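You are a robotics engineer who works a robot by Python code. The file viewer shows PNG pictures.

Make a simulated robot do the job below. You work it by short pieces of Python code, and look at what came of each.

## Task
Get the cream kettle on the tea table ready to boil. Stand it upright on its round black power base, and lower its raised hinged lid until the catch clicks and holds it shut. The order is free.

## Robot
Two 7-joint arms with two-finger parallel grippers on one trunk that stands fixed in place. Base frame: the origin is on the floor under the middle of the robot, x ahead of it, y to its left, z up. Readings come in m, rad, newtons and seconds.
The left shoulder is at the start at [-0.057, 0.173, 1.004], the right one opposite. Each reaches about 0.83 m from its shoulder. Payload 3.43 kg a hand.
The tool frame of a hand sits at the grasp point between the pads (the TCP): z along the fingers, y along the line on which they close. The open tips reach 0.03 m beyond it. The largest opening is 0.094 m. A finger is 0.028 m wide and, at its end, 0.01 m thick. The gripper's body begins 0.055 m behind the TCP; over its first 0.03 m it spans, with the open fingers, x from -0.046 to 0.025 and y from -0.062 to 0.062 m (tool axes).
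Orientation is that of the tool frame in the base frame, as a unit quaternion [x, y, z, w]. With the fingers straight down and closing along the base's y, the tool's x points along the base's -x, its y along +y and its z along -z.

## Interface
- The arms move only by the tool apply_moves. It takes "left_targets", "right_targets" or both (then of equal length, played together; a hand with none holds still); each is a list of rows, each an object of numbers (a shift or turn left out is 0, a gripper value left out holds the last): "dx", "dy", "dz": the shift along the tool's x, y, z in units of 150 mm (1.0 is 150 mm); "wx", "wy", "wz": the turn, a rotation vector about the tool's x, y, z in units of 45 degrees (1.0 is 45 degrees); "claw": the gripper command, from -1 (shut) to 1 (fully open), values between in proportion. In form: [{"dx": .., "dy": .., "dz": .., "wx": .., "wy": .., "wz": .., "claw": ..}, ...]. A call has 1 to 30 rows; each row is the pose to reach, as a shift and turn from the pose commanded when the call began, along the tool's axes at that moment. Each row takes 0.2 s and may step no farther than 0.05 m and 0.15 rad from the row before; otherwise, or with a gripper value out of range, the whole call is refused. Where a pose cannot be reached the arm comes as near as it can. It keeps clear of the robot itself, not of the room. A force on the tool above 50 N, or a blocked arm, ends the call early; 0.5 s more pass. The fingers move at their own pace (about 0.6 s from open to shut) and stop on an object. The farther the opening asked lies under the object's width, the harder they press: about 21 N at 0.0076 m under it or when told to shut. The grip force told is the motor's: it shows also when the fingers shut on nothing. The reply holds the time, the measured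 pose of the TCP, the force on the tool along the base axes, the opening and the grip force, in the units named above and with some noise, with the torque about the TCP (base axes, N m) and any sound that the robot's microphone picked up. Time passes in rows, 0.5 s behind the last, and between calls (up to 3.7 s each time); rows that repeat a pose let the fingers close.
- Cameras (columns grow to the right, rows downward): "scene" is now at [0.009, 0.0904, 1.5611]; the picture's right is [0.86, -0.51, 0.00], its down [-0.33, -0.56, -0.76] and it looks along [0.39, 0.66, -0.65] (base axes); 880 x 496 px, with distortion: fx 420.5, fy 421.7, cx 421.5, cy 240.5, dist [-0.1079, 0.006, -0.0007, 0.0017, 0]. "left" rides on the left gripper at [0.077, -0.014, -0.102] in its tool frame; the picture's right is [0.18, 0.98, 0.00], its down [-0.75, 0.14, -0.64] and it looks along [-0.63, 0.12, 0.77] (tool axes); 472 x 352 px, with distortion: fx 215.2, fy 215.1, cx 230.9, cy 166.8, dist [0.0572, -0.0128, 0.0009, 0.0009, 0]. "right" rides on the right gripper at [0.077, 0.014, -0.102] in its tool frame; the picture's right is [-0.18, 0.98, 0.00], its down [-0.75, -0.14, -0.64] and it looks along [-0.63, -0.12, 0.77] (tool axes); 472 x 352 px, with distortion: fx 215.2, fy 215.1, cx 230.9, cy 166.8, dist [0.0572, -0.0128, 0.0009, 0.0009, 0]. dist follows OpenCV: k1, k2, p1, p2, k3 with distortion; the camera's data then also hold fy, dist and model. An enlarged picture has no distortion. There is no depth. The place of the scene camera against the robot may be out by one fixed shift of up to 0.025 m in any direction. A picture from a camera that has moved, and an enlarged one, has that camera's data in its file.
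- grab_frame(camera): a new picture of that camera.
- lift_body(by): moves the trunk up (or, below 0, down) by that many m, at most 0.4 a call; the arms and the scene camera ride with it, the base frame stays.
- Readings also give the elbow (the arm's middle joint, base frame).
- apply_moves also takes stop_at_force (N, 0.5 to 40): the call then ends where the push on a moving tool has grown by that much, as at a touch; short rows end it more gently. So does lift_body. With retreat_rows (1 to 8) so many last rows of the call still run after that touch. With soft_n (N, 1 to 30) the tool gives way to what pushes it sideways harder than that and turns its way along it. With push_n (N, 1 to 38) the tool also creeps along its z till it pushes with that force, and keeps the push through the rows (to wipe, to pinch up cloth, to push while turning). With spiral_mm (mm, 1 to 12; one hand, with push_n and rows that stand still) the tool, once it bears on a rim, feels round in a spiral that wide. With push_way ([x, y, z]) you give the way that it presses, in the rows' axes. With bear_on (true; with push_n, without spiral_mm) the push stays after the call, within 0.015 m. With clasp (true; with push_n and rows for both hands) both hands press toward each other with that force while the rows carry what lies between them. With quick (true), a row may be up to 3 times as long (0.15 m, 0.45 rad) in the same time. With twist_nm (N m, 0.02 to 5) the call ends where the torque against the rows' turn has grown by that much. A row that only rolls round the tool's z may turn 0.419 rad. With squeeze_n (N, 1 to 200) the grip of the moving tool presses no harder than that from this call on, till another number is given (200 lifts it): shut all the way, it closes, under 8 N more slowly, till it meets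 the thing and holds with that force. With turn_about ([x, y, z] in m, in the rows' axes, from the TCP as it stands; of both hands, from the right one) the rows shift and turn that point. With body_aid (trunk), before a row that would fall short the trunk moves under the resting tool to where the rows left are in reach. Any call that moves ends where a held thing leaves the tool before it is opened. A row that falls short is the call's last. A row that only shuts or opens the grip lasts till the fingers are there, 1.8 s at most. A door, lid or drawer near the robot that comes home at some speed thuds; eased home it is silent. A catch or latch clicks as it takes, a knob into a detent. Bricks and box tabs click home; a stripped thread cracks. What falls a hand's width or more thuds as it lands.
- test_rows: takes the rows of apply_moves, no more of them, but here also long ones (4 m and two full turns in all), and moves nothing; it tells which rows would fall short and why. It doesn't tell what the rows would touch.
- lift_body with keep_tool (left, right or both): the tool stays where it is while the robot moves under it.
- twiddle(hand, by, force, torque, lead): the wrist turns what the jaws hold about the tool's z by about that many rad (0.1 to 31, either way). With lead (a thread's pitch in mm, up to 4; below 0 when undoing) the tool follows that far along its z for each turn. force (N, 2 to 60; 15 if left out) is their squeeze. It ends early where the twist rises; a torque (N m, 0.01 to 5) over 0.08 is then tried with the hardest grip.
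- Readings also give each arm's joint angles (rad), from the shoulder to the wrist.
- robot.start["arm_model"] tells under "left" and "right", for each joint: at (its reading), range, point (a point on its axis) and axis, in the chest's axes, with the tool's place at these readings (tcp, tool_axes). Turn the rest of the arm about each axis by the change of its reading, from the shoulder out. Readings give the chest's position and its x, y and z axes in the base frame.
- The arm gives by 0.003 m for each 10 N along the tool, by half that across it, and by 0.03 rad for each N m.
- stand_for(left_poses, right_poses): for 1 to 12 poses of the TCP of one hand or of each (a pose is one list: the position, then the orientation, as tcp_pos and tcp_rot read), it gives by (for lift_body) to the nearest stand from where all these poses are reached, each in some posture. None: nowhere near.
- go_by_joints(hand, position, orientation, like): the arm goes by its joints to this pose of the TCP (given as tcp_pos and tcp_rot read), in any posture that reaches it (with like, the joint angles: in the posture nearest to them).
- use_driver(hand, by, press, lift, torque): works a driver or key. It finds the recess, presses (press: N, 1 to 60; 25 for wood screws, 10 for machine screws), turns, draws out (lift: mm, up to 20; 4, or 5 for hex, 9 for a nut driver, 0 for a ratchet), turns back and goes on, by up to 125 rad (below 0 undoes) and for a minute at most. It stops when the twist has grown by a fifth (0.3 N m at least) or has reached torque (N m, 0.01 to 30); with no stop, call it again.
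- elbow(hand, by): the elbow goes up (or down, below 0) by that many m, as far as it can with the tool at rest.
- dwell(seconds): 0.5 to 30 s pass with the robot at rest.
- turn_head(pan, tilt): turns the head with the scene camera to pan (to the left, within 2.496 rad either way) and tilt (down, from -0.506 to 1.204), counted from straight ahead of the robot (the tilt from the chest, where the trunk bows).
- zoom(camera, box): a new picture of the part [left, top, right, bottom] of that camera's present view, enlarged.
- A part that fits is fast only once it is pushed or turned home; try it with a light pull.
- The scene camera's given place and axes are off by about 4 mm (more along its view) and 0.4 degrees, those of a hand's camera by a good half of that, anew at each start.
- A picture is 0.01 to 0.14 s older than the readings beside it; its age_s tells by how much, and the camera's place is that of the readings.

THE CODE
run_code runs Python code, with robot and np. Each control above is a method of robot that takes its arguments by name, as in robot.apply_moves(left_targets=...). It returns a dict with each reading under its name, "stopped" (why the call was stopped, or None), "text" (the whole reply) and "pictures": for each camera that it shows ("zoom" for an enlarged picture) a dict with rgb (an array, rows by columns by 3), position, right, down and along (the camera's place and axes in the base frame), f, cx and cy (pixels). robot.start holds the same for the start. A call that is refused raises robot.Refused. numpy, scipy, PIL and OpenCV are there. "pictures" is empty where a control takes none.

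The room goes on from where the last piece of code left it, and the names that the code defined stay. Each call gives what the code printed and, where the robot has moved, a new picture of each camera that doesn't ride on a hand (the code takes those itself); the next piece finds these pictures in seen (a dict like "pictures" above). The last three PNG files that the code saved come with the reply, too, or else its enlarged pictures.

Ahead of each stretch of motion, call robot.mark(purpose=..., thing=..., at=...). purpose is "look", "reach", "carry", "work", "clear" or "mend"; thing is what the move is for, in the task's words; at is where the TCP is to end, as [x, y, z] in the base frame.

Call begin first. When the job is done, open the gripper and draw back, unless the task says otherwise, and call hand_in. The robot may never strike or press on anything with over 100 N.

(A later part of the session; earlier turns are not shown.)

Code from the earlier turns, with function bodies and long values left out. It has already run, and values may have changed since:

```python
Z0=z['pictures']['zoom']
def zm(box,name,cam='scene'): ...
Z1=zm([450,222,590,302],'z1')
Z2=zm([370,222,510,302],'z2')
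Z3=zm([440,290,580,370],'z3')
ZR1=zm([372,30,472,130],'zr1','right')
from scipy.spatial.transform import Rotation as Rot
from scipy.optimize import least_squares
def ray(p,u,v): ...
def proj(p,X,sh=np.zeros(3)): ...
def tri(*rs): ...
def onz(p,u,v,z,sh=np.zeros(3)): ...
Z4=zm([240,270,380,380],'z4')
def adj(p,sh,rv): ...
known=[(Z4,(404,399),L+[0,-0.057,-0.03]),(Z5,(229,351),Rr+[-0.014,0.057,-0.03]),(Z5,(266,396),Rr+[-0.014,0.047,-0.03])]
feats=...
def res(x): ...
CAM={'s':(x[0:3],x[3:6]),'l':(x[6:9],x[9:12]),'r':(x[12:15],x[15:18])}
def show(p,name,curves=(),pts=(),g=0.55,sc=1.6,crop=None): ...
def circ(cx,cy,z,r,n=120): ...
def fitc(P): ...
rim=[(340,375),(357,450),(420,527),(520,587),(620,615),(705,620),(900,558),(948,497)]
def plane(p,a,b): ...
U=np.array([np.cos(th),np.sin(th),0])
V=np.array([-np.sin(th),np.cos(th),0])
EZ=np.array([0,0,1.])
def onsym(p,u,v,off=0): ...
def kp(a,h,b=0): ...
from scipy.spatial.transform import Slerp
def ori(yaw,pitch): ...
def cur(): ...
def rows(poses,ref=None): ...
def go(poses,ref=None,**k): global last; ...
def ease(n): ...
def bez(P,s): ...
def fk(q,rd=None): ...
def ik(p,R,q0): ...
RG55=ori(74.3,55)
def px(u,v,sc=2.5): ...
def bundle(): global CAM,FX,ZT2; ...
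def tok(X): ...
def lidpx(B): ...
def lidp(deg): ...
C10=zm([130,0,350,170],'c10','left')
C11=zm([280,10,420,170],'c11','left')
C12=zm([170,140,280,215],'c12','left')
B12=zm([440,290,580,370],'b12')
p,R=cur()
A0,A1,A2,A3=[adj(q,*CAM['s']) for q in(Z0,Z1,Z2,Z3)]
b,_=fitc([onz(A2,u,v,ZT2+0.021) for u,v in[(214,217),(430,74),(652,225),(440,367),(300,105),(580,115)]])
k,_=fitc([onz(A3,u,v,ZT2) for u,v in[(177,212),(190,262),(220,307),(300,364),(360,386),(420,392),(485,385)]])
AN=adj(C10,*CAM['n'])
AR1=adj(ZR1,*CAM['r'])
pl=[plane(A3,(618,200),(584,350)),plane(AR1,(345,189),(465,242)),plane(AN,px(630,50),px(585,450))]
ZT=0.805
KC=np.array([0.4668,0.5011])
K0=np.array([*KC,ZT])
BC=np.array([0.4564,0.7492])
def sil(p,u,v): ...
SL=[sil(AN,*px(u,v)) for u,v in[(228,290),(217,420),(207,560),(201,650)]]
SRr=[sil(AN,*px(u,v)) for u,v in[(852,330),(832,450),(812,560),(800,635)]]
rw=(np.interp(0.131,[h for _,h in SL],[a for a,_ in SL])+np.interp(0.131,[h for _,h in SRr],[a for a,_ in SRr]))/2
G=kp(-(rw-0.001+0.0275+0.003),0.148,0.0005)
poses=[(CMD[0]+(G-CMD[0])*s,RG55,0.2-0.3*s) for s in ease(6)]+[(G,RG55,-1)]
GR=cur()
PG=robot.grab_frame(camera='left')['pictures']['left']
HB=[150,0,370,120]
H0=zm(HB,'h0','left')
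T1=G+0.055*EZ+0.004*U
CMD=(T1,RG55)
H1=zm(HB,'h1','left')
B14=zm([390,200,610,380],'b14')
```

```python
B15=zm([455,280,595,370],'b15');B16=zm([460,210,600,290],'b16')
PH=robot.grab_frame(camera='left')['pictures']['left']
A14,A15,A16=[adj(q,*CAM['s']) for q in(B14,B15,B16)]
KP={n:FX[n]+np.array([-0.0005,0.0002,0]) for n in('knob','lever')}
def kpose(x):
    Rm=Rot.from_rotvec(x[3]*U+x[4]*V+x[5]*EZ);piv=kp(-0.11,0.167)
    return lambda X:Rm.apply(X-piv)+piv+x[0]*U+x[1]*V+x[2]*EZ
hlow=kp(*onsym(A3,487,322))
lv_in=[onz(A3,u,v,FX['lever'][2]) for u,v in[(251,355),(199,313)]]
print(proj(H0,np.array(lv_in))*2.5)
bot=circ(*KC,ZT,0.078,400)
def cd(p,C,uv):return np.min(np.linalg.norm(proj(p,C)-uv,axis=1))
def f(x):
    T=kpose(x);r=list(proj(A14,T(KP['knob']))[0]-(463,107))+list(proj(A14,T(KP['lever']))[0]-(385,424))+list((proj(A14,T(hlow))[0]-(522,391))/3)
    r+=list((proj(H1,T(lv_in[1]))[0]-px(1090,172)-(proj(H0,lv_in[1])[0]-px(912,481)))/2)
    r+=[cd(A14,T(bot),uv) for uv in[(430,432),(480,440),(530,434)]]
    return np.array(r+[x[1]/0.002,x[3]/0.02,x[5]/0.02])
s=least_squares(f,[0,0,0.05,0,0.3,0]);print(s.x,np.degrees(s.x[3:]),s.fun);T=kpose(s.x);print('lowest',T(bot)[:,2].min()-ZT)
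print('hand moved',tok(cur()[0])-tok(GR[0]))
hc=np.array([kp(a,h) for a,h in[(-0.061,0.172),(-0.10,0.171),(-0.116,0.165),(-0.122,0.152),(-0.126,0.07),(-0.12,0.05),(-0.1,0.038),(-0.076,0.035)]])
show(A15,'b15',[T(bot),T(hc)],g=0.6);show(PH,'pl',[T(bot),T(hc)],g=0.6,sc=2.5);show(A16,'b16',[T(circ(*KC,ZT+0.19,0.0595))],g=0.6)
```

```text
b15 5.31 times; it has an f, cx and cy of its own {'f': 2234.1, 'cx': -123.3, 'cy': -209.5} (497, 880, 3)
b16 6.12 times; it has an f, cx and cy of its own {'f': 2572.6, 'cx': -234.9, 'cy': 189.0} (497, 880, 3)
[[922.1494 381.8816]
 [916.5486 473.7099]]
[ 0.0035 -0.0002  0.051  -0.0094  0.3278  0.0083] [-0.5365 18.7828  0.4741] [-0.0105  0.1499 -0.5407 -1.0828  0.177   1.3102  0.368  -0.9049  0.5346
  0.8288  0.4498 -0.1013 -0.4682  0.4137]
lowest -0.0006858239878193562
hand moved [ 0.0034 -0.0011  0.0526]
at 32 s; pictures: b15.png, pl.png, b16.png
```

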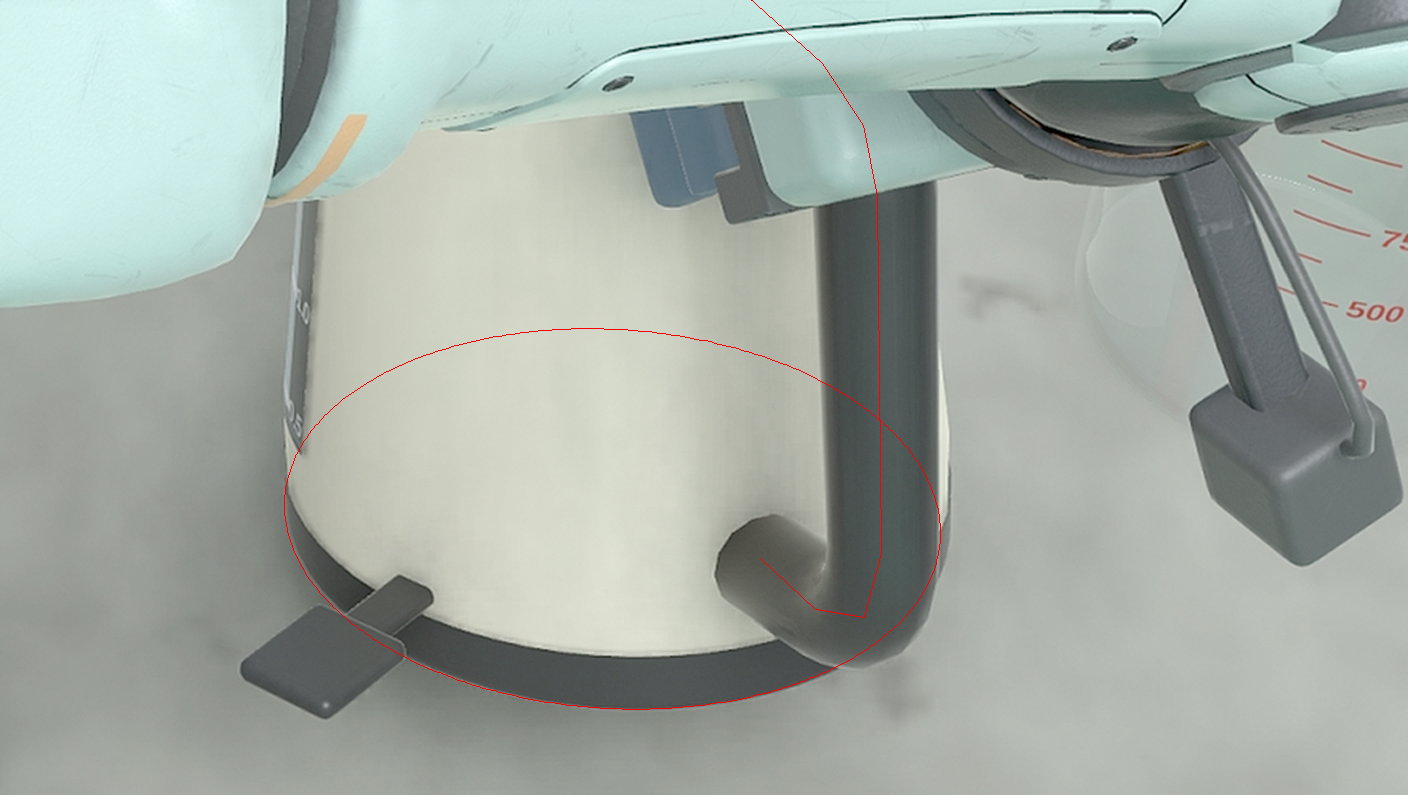

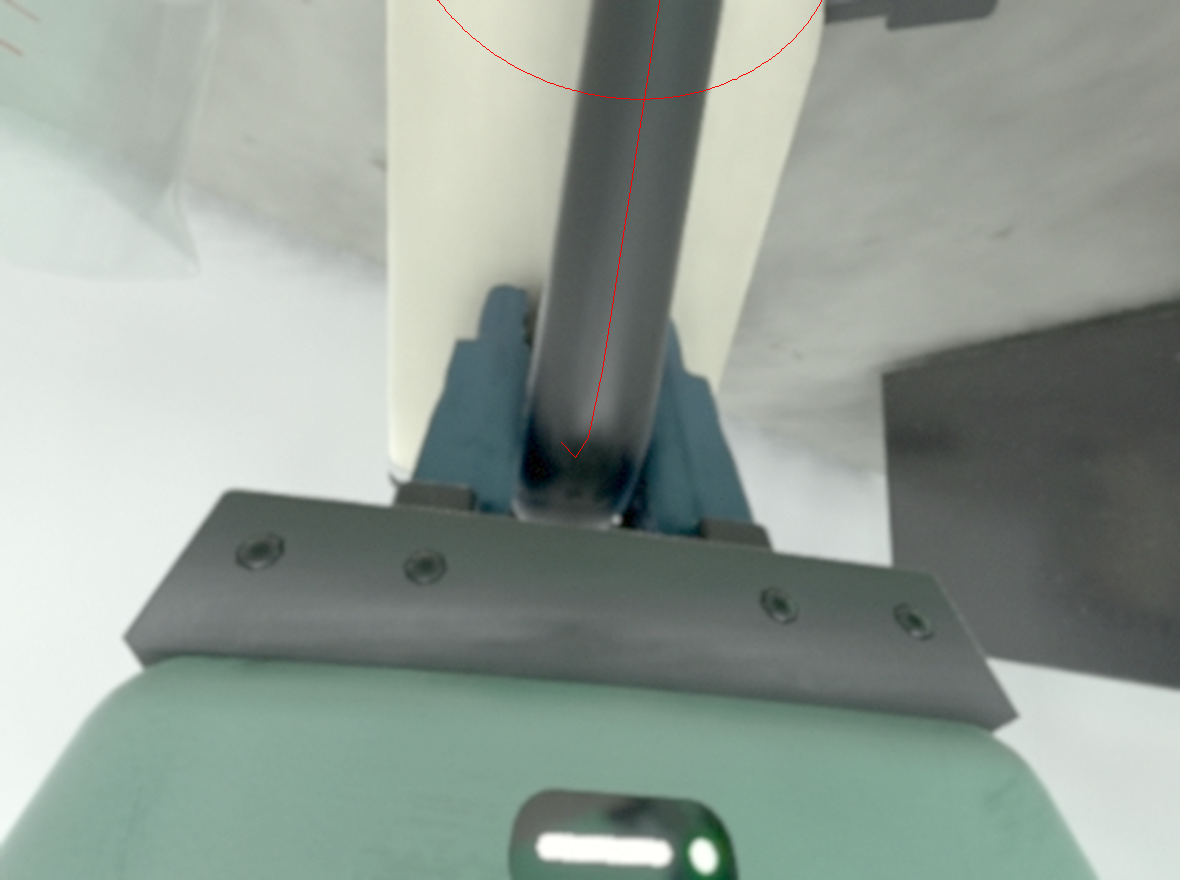

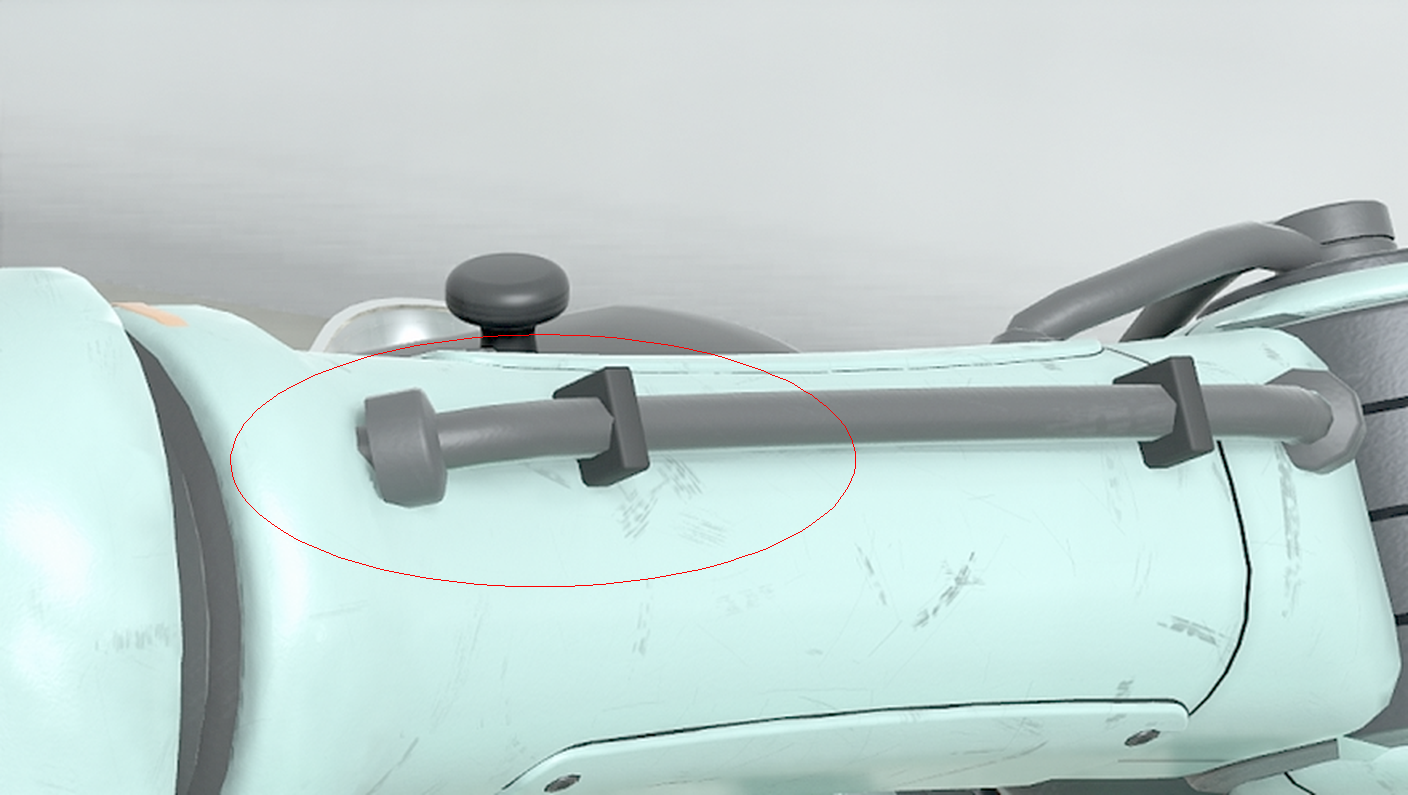

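```python
tilt=s.x[4];Ed=T(kp(0.078,0));print('edge',tok(Ed))
def piv(t):return Rot.from_rotvec(t*V).apply(-0.188*U+0.167*EZ)
p,R=cur();sag=CMD[0]-p;print(sag)
poses=[(p+piv(tilt*(1-e))-piv(tilt)+sag*(1-e**3)*np.array([0,0,1]),RG55,-1) for e in ease(10)]
print(tok(poses[-1][0]),robot.test_rows(left_targets=rows(poses,CMD))['text'])
robot.mark(purpose='mend',thing="cream kettle",at=[float(a) for a in poses[-1][0]])
r=go(poses,ref=CMD);CMD=poses[-1][:2]
H2=zm(HB,'h2','left');show(H2,'h2',g=0.7,sc=2.5)
B17=zm([450,300,590,380],'b17')
```

```text
edge [ 0.0177 -0.0007 -0.0007]
[-0.0006 -0.0005  0.0014]
[-0.1566  0.0001  0.15  ] every row is in reach
clock: 34.3
left_tcp_pos: [0.425, 0.3505, 0.9583]
left_tcp_rot: [-0.575, 0.759, 0.182, 0.246]
left_ft_force: [-1.5, -3.4, -1.6]
left_wrist_torque: [0.35, -0.07, 0.01]
left_finger_gap: 0.0283
left_finger_force: 21.2
left_joint angles: [0.564, 0.445, 0.77, 1.669, -1.382, 1.319, 1.946]
left_elbow: [0.1276, 0.3318, 1.2214]
right_tcp_pos: [0.2972, 0.0137, 1.187]
right_tcp_rot: [-0.001, 1.0, 0.0, 0.0]
right_ft_force: [-0.4, 0.4, -0.5]
right_wrist_torque: [-0.02, 0.03, 0.01]
right_finger_gap: 0.0941
right_finger_force: 0.1
right_joint angles: [-0.929, 0.354, -0.143, 1.159, -0.304, 1.772, 0.726]
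right_elbow: [0.0789, -0.167, 1.2988]
left joints allow a turn about the tool's z of: [4.887, -1.047]
trunk travel left (down, up): [-0.281, 0.055]
chest position: [-0.0857, -0.0001, 1.0078]
chest axes: [[0.9898, 0.0, -0.1423], [0.0, 1.0, 0.0002], [0.1423, -0.0002, 0.9898]]
head pan, tilt: [1.04, 0.703]
h2 2.18 times; it has an f, cx and cy of its own {'f': 470.2, 'cx': 175.1, 'cy': 395.4} (351, 472, 3)
b17 5.92 times; it has an f, cx and cy of its own {'f': 2490.3, 'cx': -158.3, 'cy': -352.3} (497, 880, 3)
at 34 s; pictures: scene, h2.png, b17.png
```

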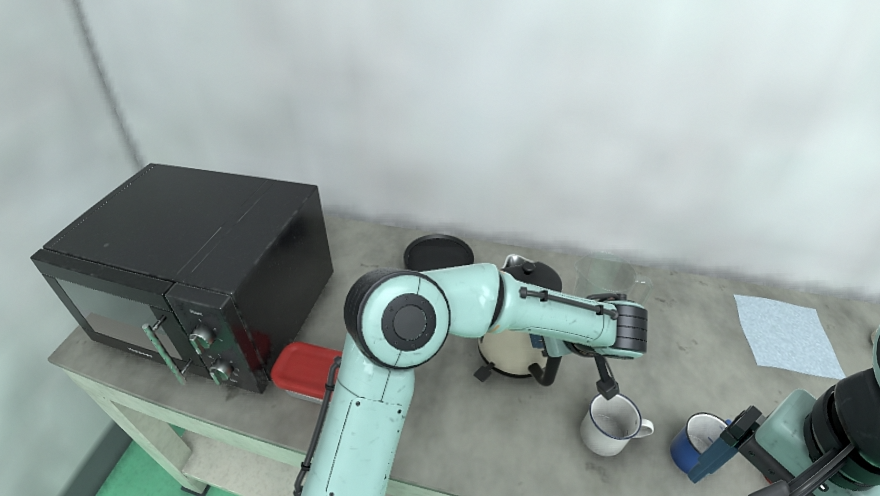

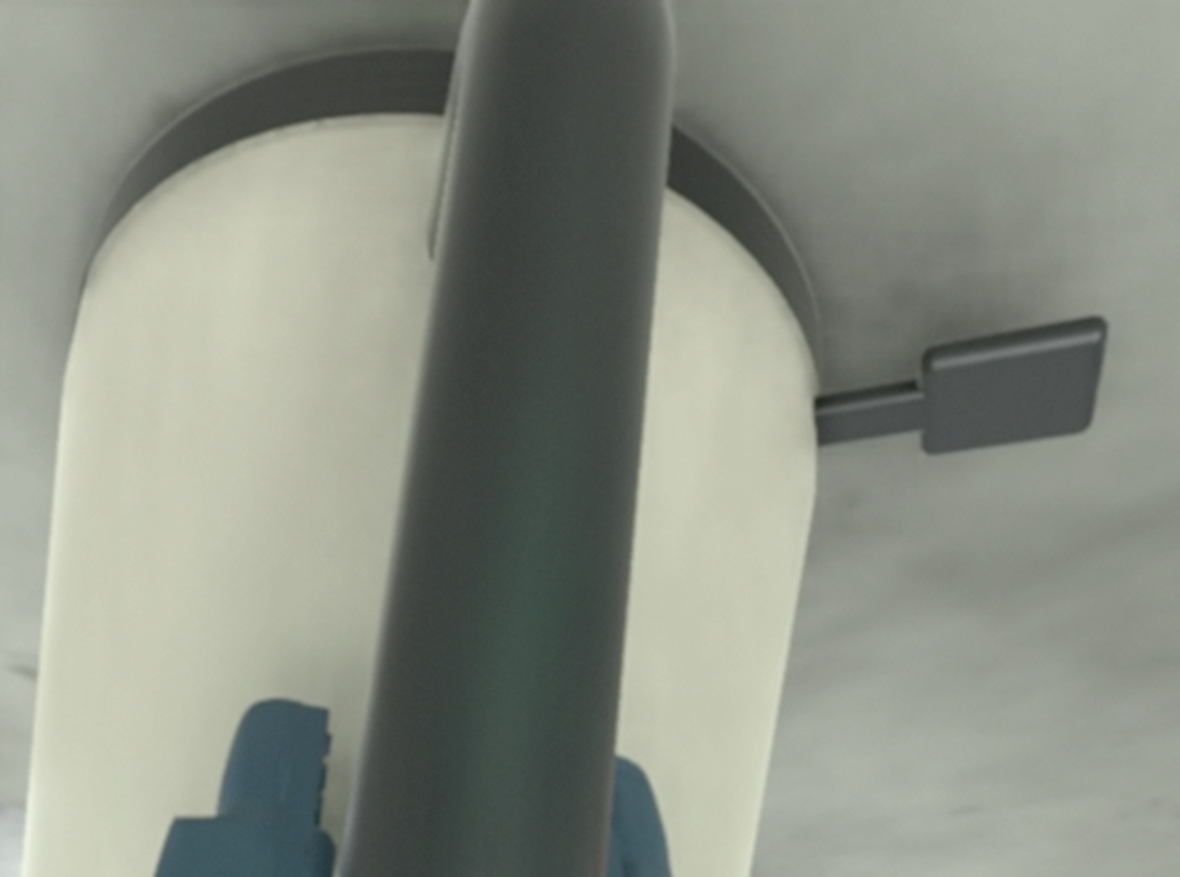

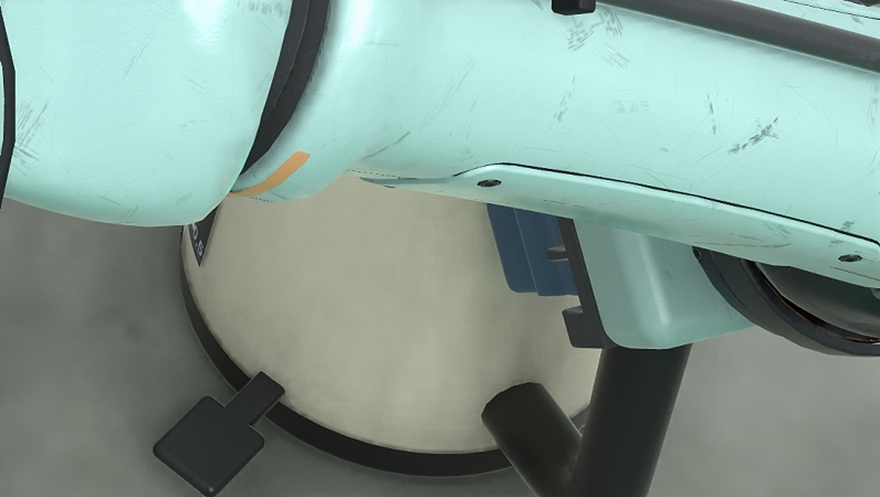

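```python
K1=K0-0.0603*U
def k1(a,h,b=0):return K1+a*U+b*V+h*EZ
R60=ori(74.3,60)
Gd=k1(-0.0955,0.138)
tgt=np.array([*BC,ZT])-0.09*U+0.138*EZ
print(robot.test_rows(left_targets=rows([(Gd,R60),(Gd+0.05*EZ,R60),(tgt+0.05*EZ,R60),(tgt+0.01*EZ,R60)],CMD))['text'])
print(robot.test_rows(left_targets=rows([(Gd,R60),(Gd+0.05*EZ,R60),(tgt+0.05*EZ,ori(74.3,56)),(tgt+0.01*EZ,ori(74.3,56))],CMD))['text'])
Pd=CMD[0]-0.003*EZ
robot.mark(purpose='mend',thing="kettle's handle",at=[float(a) for a in k1(-0.09,0.138)])
r=go([(Pd,RG55,-1),(Pd,RG55,-0.25),(Pd+(Gd-Pd)*0.5,ori(74.3,57.5),-0.25),(Gd,R60,-0.25)],ref=CMD);CMD=(Gd,R60)
assert np.linalg.norm(r['left_ft_force'])<2.5
r=go([(Gd+d*U,R60,-0.25) for d in np.arange(0.0012,0.0125,0.0012)],ref=CMD,stop_at_force=2.5)
print(tok(cur()[0])+[0.0603,0,0])
H3=zm(HB,'h3','left');show(H3,'h3',g=0.7,sc=2.5)
B18=zm([450,310,590,390],'b18')
PH=robot.grab_frame(camera='left')['pictures']['left'];show(PH,'pl',g=0.6,sc=2.5)
```

```text
left hand would fall short: row 3 (row 3: the arm is stretched; short by 0.005 m and 0.0 rad; another posture of the arm reaches the last pose; with body_aid the robot looks for a place from which the rows are in reach)
every row is in reach
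clock: 35.8
left_tcp_pos: [0.4258, 0.3515, 0.9441]
left_tcp_rot: [-0.584, 0.768, 0.156, 0.212]
left_ft_force: [-0.5, 0.4, -0.2]
left_wrist_torque: [-0.02, -0.01, -0.05]
left_finger_gap: 0.0354
left_finger_force: 0.1
left_joint angles: [0.604, 0.464, 0.782, 1.639, -1.309, 1.272, 1.888]
left_elbow: [0.1248, 0.3378, 1.217]
right_tcp_pos: [0.2971, 0.0138, 1.1871]
right_tcp_rot: [-0.001, 1.0, 0.0, 0.0]
right_ft_force: [0.4, -0.3, -0.7]
right_wrist_torque: [0.0, -0.01, 0.0]
right_finger_gap: 0.0941
right_finger_force: 0.0
right_joint angles: [-0.929, 0.354, -0.143, 1.159, -0.304, 1.772, 0.726]
right_elbow: [0.0789, -0.167, 1.2988]
left joints allow a turn about the tool's z of: [4.887, -1.047]
trunk travel left (down, up): [-0.281, 0.055]
chest position: [-0.0858, -0.0, 1.0078]
chest axes: [[0.9898, 0.0, -0.1423], [0.0, 1.0, 0.0001], [0.1423, -0.0001, 0.9898]]
head pan, tilt: [1.04, 0.703]
clock: 37.7
left_tcp_pos: [0.4268, 0.3548, 0.9437]
left_tcp_rot: [-0.583, 0.769, 0.156, 0.212]
left_ft_force: [-0.7, -0.2, -0.1]
left_wrist_torque: [-0.02, 0.03, -0.03]
left_finger_gap: 0.0354
left_finger_force: 0.4
left_joint angles: [0.607, 0.463, 0.777, 1.634, -1.309, 1.265, 1.878]
left_elbow: [0.1265, 0.3428, 1.2163]
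right_tcp_pos: [0.2971, 0.0137, 1.1871]
right_tcp_rot: [-0.001, 1.0, 0.0, 0.0]
right_ft_force: [0.0, 0.9, -0.3]
right_wrist_torque: [-0.03, 0.0, -0.01]
right_finger_gap: 0.0941
right_finger_force: 0.0
right_joint angles: [-0.929, 0.354, -0.143, 1.159, -0.304, 1.772, 0.726]
right_elbow: [0.0789, -0.167, 1.2988]
left joints allow a turn about the tool's z of: [4.887, -1.047]
trunk travel left (down, up): [-0.281, 0.055]
chest position: [-0.0858, -0.0, 1.0078]
chest axes: [[0.9898, 0.0, -0.1423], [0.0, 1.0, 0.0001], [0.1423, -0.0001, 0.9898]]
head pan, tilt: [1.04, 0.703]
stopped in row 7 (left hand): the force on the tool changed by as much as was asked; the commanded pose now lies on the row's line, as far along as the tool got
[-0.0914 -0.0011  0.1387]
h3 2.18 times; it has an f, cx and cy of its own {'f': 470.2, 'cx': 175.1, 'cy': 395.4} (351, 472, 3)
b18 5.89 times; it has an f, cx and cy of its own {'f': 2477.1, 'cx': -156.1, 'cy': -409.7} (497, 880, 3)
at 38 s; pictures: scene, h3.png, b18.png, pl.png
```

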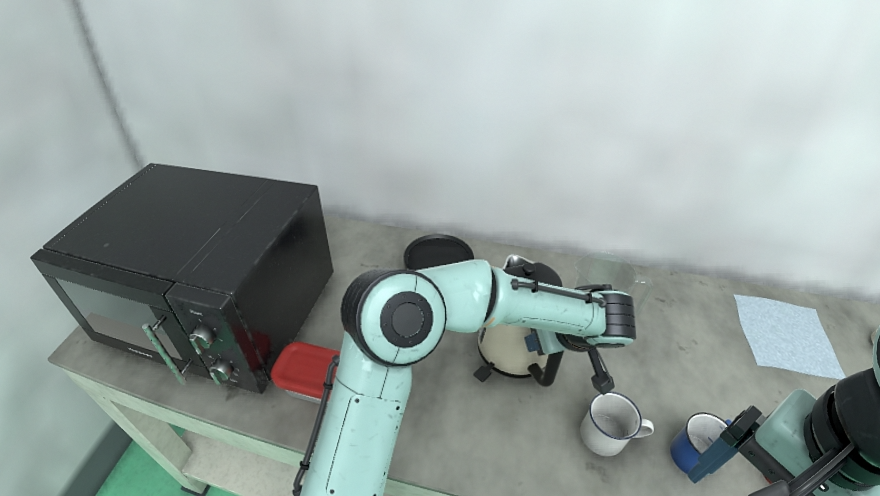

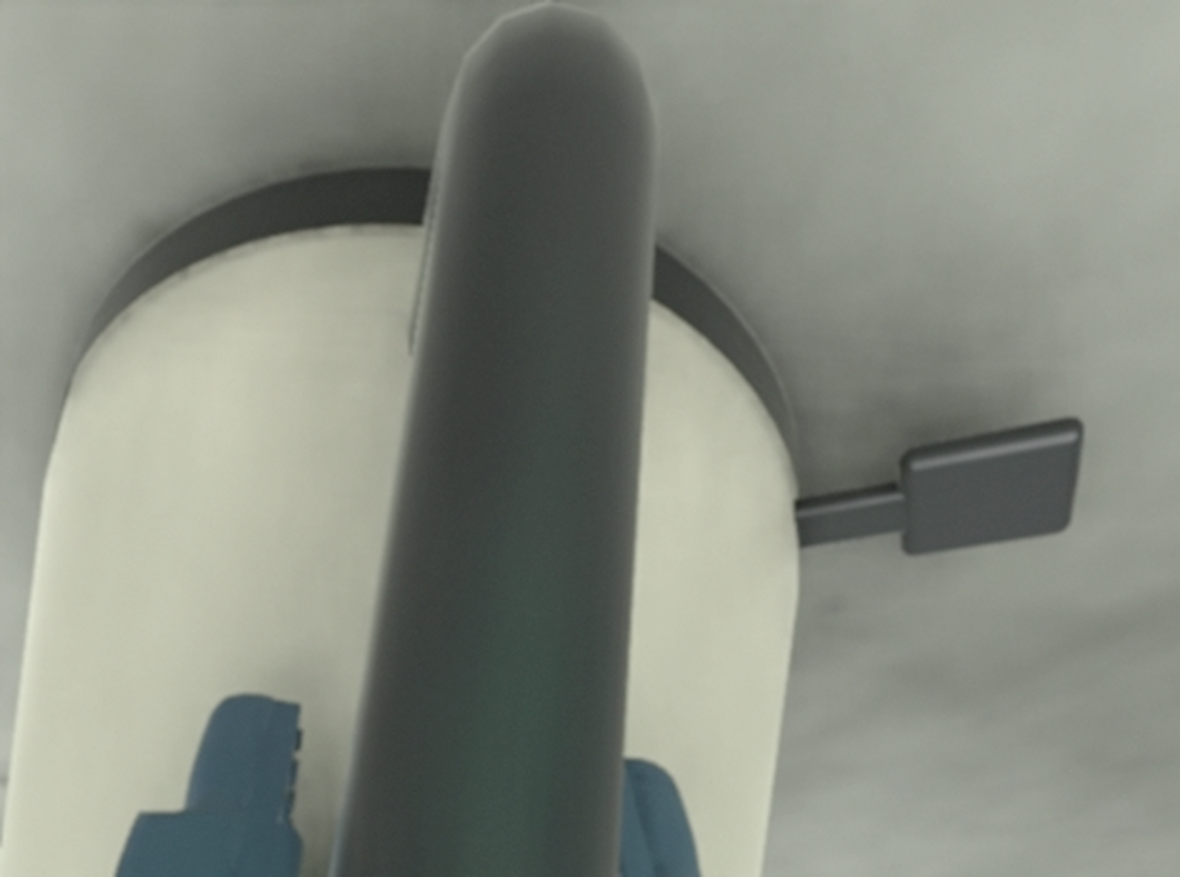

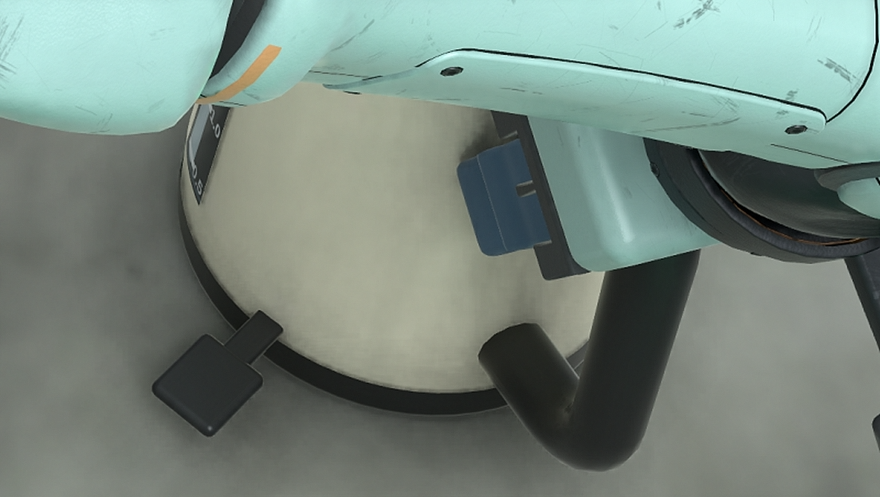

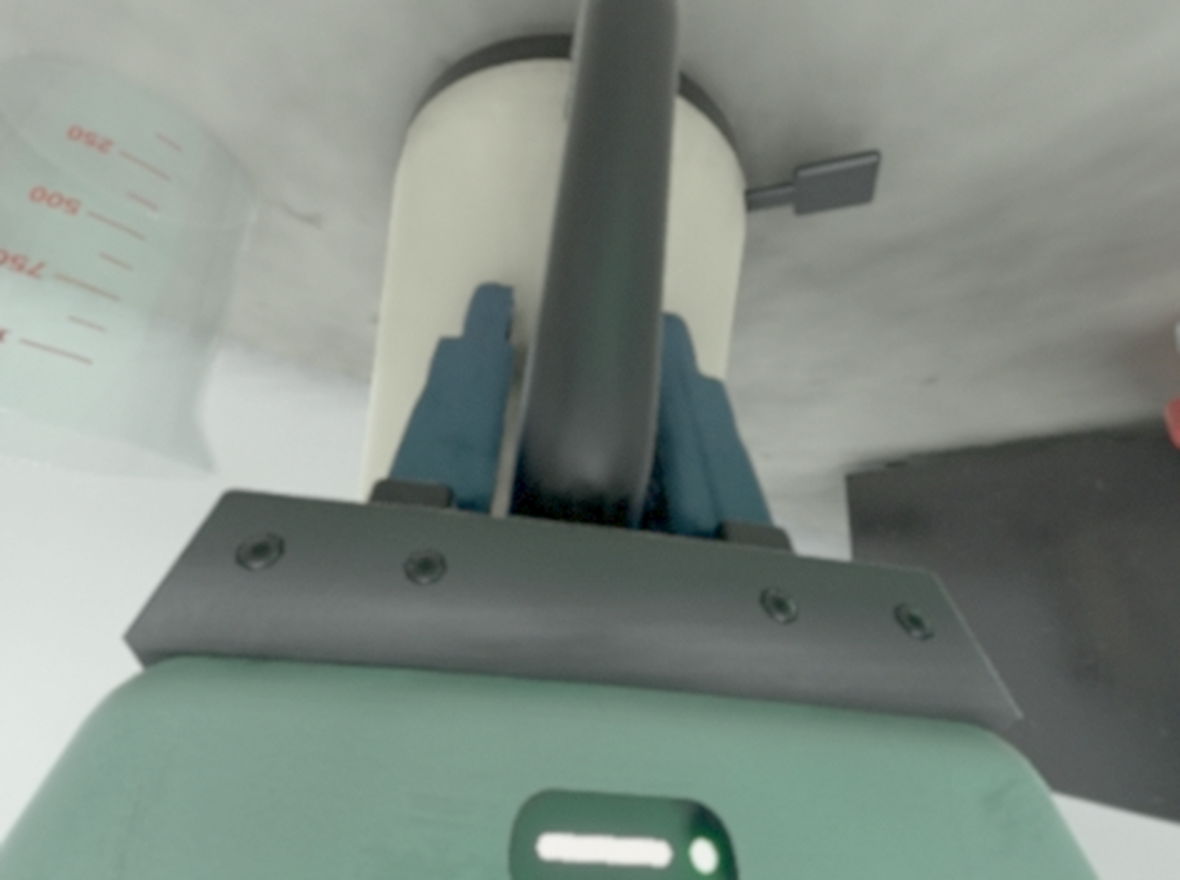

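```python
A18=adj(B18,*CAM['s'])
kf=fitc([onz(A18,u,v,ZT) for u,v in[(178,200),(190,265),(220,316),(300,381),(370,408),(440,415),(500,408)]]);print(kf,K1)
lv=onz(A18,208,383,FX['lever'][2]);print('lever shift',tok(lv)-tok(KP['lever']))
p,R=cur();G2=p+0.001*U+0.0005*V
robot.mark(purpose='mend',thing="kettle's handle",at=[float(a) for a in G2])
r=go([(G2,R,-0.25),(G2,R,-1)]);CMD=(G2,R);GR=cur()
H4=zm(HB,'h4','left');show(H4,'h4',g=0.7,sc=2.5)
T1=G2+0.04*EZ+0.002*U
robot.mark(purpose='carry',thing="cream kettle",at=[float(a) for a in T1])
poses=[(G2+(T1-G2)*e,Rot.from_rotvec(-np.radians(4)*e*V)*R,-1) for e in ease(7)]
r=go(poses,ref=CMD);CMD=poses[-1][:2]
H5=zm(HB,'h5','left');show(H5,'h5',g=0.7,sc=2.5)
B19=zm([420,225,620,385],'b19')
```

```text
(array([0.4513, 0.4425, 0.0776]), np.float64(0.00034523929513226304)) [0.4505 0.443  0.805 ]
lever shift [-0.061  -0.0018  0.    ]
clock: 38.3
left_tcp_pos: [0.4264, 0.3543, 0.9438]
left_tcp_rot: [-0.582, 0.77, 0.156, 0.21]
left_ft_force: [0.0, -3.3, 0.0]
left_wrist_torque: [0.03, 0.09, -0.05]
left_finger_gap: 0.0286
left_finger_force: 20.8
left_joint angles: [0.607, 0.463, 0.777, 1.634, -1.306, 1.265, 1.874]
left_elbow: [0.1244, 0.3401, 1.2147]
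right_tcp_pos: [0.2972, 0.0135, 1.1871]
right_tcp_rot: [-0.001, 1.0, 0.0, 0.0]
right_ft_force: [1.2, -0.3, -0.4]
right_wrist_torque: [0.03, 0.01, -0.01]
right_finger_gap: 0.0941
right_finger_force: 0.0
right_joint angles: [-0.929, 0.354, -0.143, 1.159, -0.304, 1.772, 0.726]
right_elbow: [0.0789, -0.167, 1.2988]
left joints allow a turn about the tool's z of: [4.887, -1.047]
trunk travel left (down, up): [-0.281, 0.055]
chest position: [-0.0857, -0.0002, 1.0078]
chest axes: [[0.9898, 0.0, -0.1423], [0.0, 1.0, 0.0003], [0.1423, -0.0003, 0.9898]]
head pan, tilt: [1.04, 0.703]
h4 2.18 times; it has an f, cx and cy of its own {'f': 470.2, 'cx': 175.1, 'cy': 395.4} (351, 472, 3)
clock: 40.3
left_tcp_pos: [0.4268, 0.3599, 0.9825]
left_tcp_rot: [-0.578, 0.762, 0.173, 0.234]
left_ft_force: [0.1, -0.1, -13.5]
left_wrist_torque: [-1.02, 0.28, 0.02]
left_finger_gap: 0.0286
left_finger_force: 20.8
left_joint angles: [0.576, 0.4, 0.77, 1.613, -1.3, 1.314, 1.843]
left_elbow: [0.1144, 0.33, 1.2323]
right_tcp_pos: [0.2977, 0.0158, 1.1859]
right_tcp_rot: [-0.001, 1.0, 0.0, 0.0]
right_ft_force: [0.4, 0.7, 0.2]
right_wrist_torque: [-0.01, 0.0, 0.01]
right_finger_gap: 0.0941
right_finger_force: 0.1
right_joint angles: [-0.929, 0.354, -0.143, 1.159, -0.304, 1.772, 0.726]
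right_elbow: [0.0789, -0.167, 1.2988]
left joints allow a turn about the tool's z of: [4.887, -1.047]
trunk travel left (down, up): [-0.281, 0.055]
chest position: [-0.0852, 0.0005, 1.0075]
chest axes: [[0.9897, -0.0001, -0.143], [0.0, 1.0, -0.0006], [0.143, 0.0006, 0.9897]]
head pan, tilt: [1.04, 0.703]
h5 2.18 times; it has an f, cx and cy of its own {'f': 470.2, 'cx': 175.1, 'cy': 395.4} (351, 472, 3)
b19 3.00 times; it has an f, cx and cy of its own {'f': 1262.8, 'cx': 133.0, 'cy': 47.3} (497, 880, 3)
at 40 s; pictures: scene, h4.png, h5.png, b19.png
```

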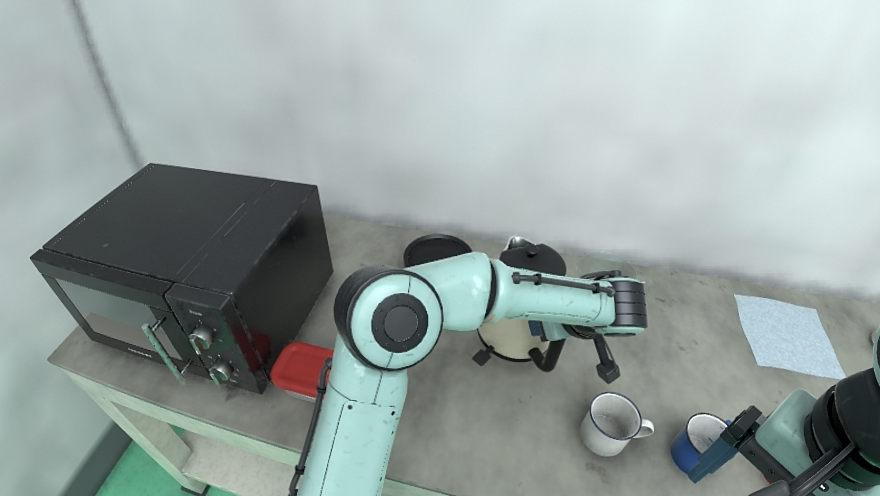

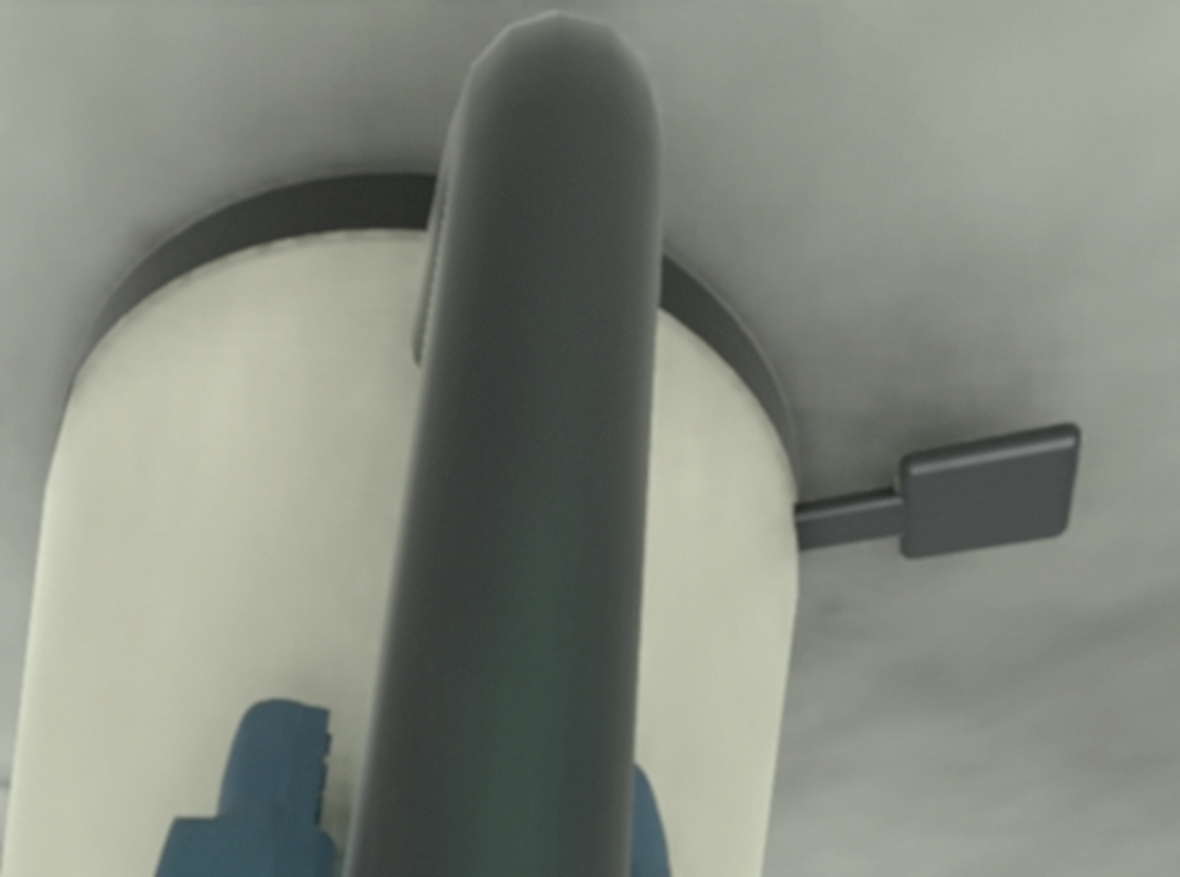

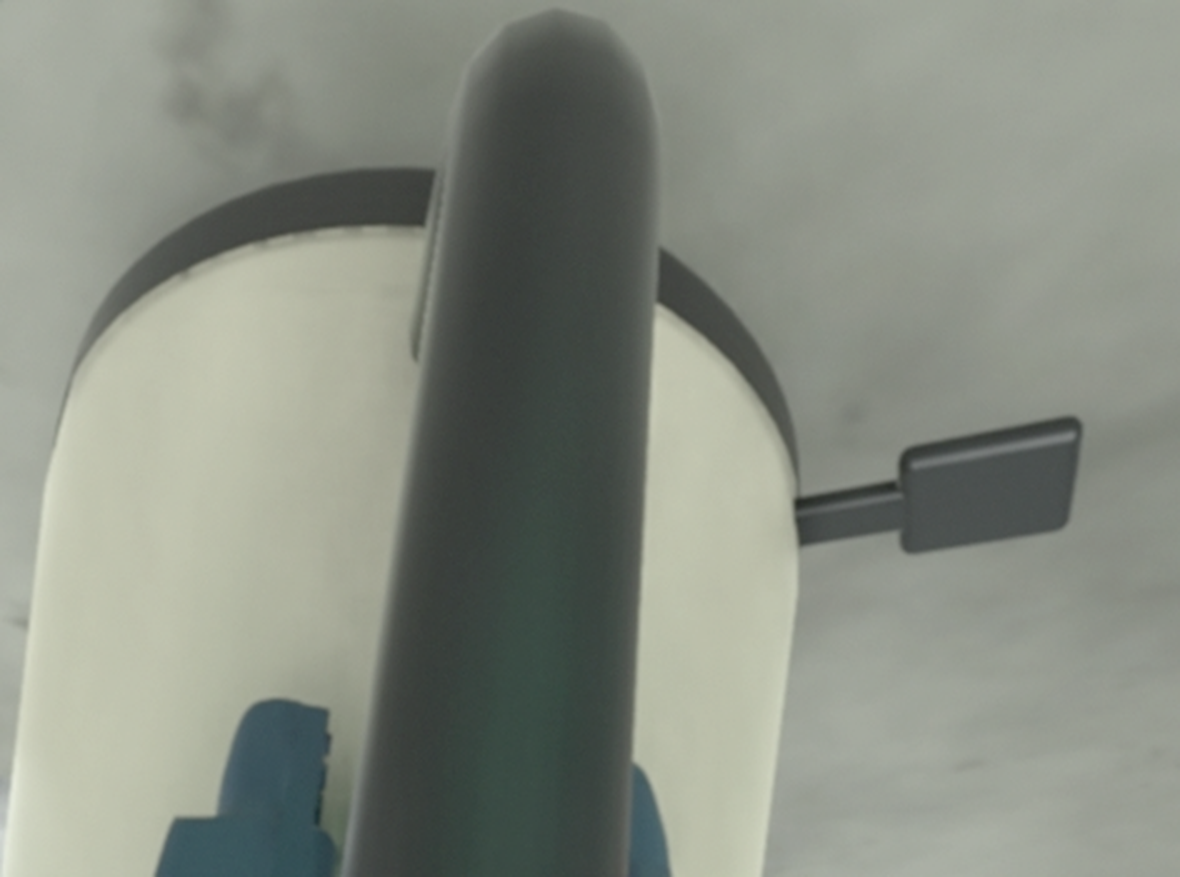

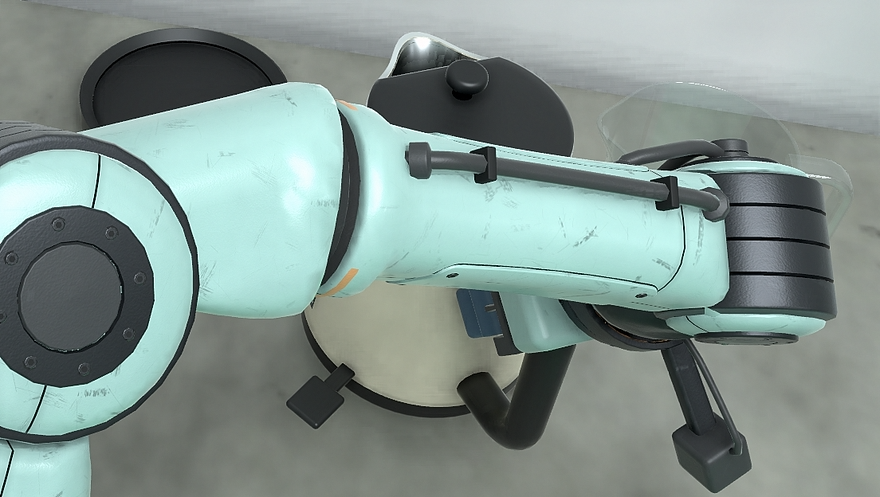

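```python
Kb=np.array([0.4510,0.4427,ZT]);slip=Rot.from_rotvec(np.radians(0.3)*V);pv=GR[0]+0.01*U-0.005*EZ
kb_t=GR[1].inv().apply(slip.apply(Kb-pv)+pv-GR[0]);Rk_t=GR[1].inv()*slip   # kettle in the tool frame
def tool_for(pos,dyaw):
    Rt=Rot.from_rotvec(np.radians(dyaw)*EZ)*Rk_t.inv();return np.array(pos)-Rt.apply(kb_t),Rt
def kettle():
    p,R=cur();return p+R.apply(kb_t),np.degrees((R*Rk_t).as_rotvec())
print(kettle())
DY=-10
p,R=cur();Pt,Rt=tool_for([*BC,ZT+0.033],DY);sl=Slerp([0,1],Rot.concatenate([R,Rt]))
poses=[(bez([p,p+(Pt-p)*0.35+0.012*EZ,Pt+0.02*EZ-(Pt-p)*0.1,Pt],e),sl(e),-1) for e in ease(16)]
t=robot.test_rows(left_targets=rows(poses))['text'];print(t)
assert 'every row' in t
robot.mark(purpose='carry',thing="cream kettle",at=[float(a) for a in Pt])
r=go(poses);print(kettle(),BC)
H6=zm([130,0,380,130],'h6','left');show(H6,'h6',[circ(*BC,ZT+0.021,0.090),circ(*kettle()[0],0.078)],g=0.55,sc=2.5)
B20=zm([365,165,565,305],'b20')
```

```text
(array([0.4536, 0.4556, 0.8491]), array([ 3.0524, -1.0246,  0.1603]))
every row is in reach
clock: 44.4
left_tcp_pos: [0.4161, 0.6649, 0.9773]
left_tcp_rot: [-0.512, 0.816, 0.143, 0.225]
left_ft_force: [0.9, -1.0, -14.3]
left_wrist_torque: [-0.92, 0.44, 0.01]
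left_finger_gap: 0.0286
left_finger_force: 20.5
left_joint angles: [0.955, 0.698, 0.824, 0.754, -1.122, 1.134, 0.738]
left_elbow: [0.1159, 0.411, 1.1361]
right_tcp_pos: [0.2976, 0.0163, 1.1857]
right_tcp_rot: [-0.001, 1.0, 0.0, 0.0]
right_ft_force: [0.8, 0.5, -0.2]
right_wrist_torque: [0.01, -0.01, -0.02]
right_finger_gap: 0.0941
right_finger_force: 0.0
right_joint angles: [-0.935, 0.365, -0.148, 1.124, -0.305, 1.794, 0.719]
right_elbow: [0.0755, -0.1635, 1.2933]
left joints allow a turn about the tool's z of: [3.665, -2.269]
trunk travel left (down, up): [-0.276, 0.06]
chest position: [-0.0893, 0.0016, 1.0034]
chest axes: [[0.9891, -0.0002, -0.1472], [0.0, 1.0, -0.0012], [0.1472, 0.0011, 0.9891]]
head pan, tilt: [1.04, 0.703]
(array([0.4549, 0.7489, 0.8391]), array([ 0.4356,  0.2738, -9.8407])) [0.4564 0.7492]
h6 1.93 times; it has an f, cx and cy of its own {'f': 414.6, 'cx': 192.1, 'cy': 348.5} (351, 472, 3)
b20 3.51 times; it has an f, cx and cy of its own {'f': 1476.5, 'cx': 284.2, 'cy': 268.0} (497, 880, 3)
at 44 s; pictures: scene, h6.png, b20.png
```

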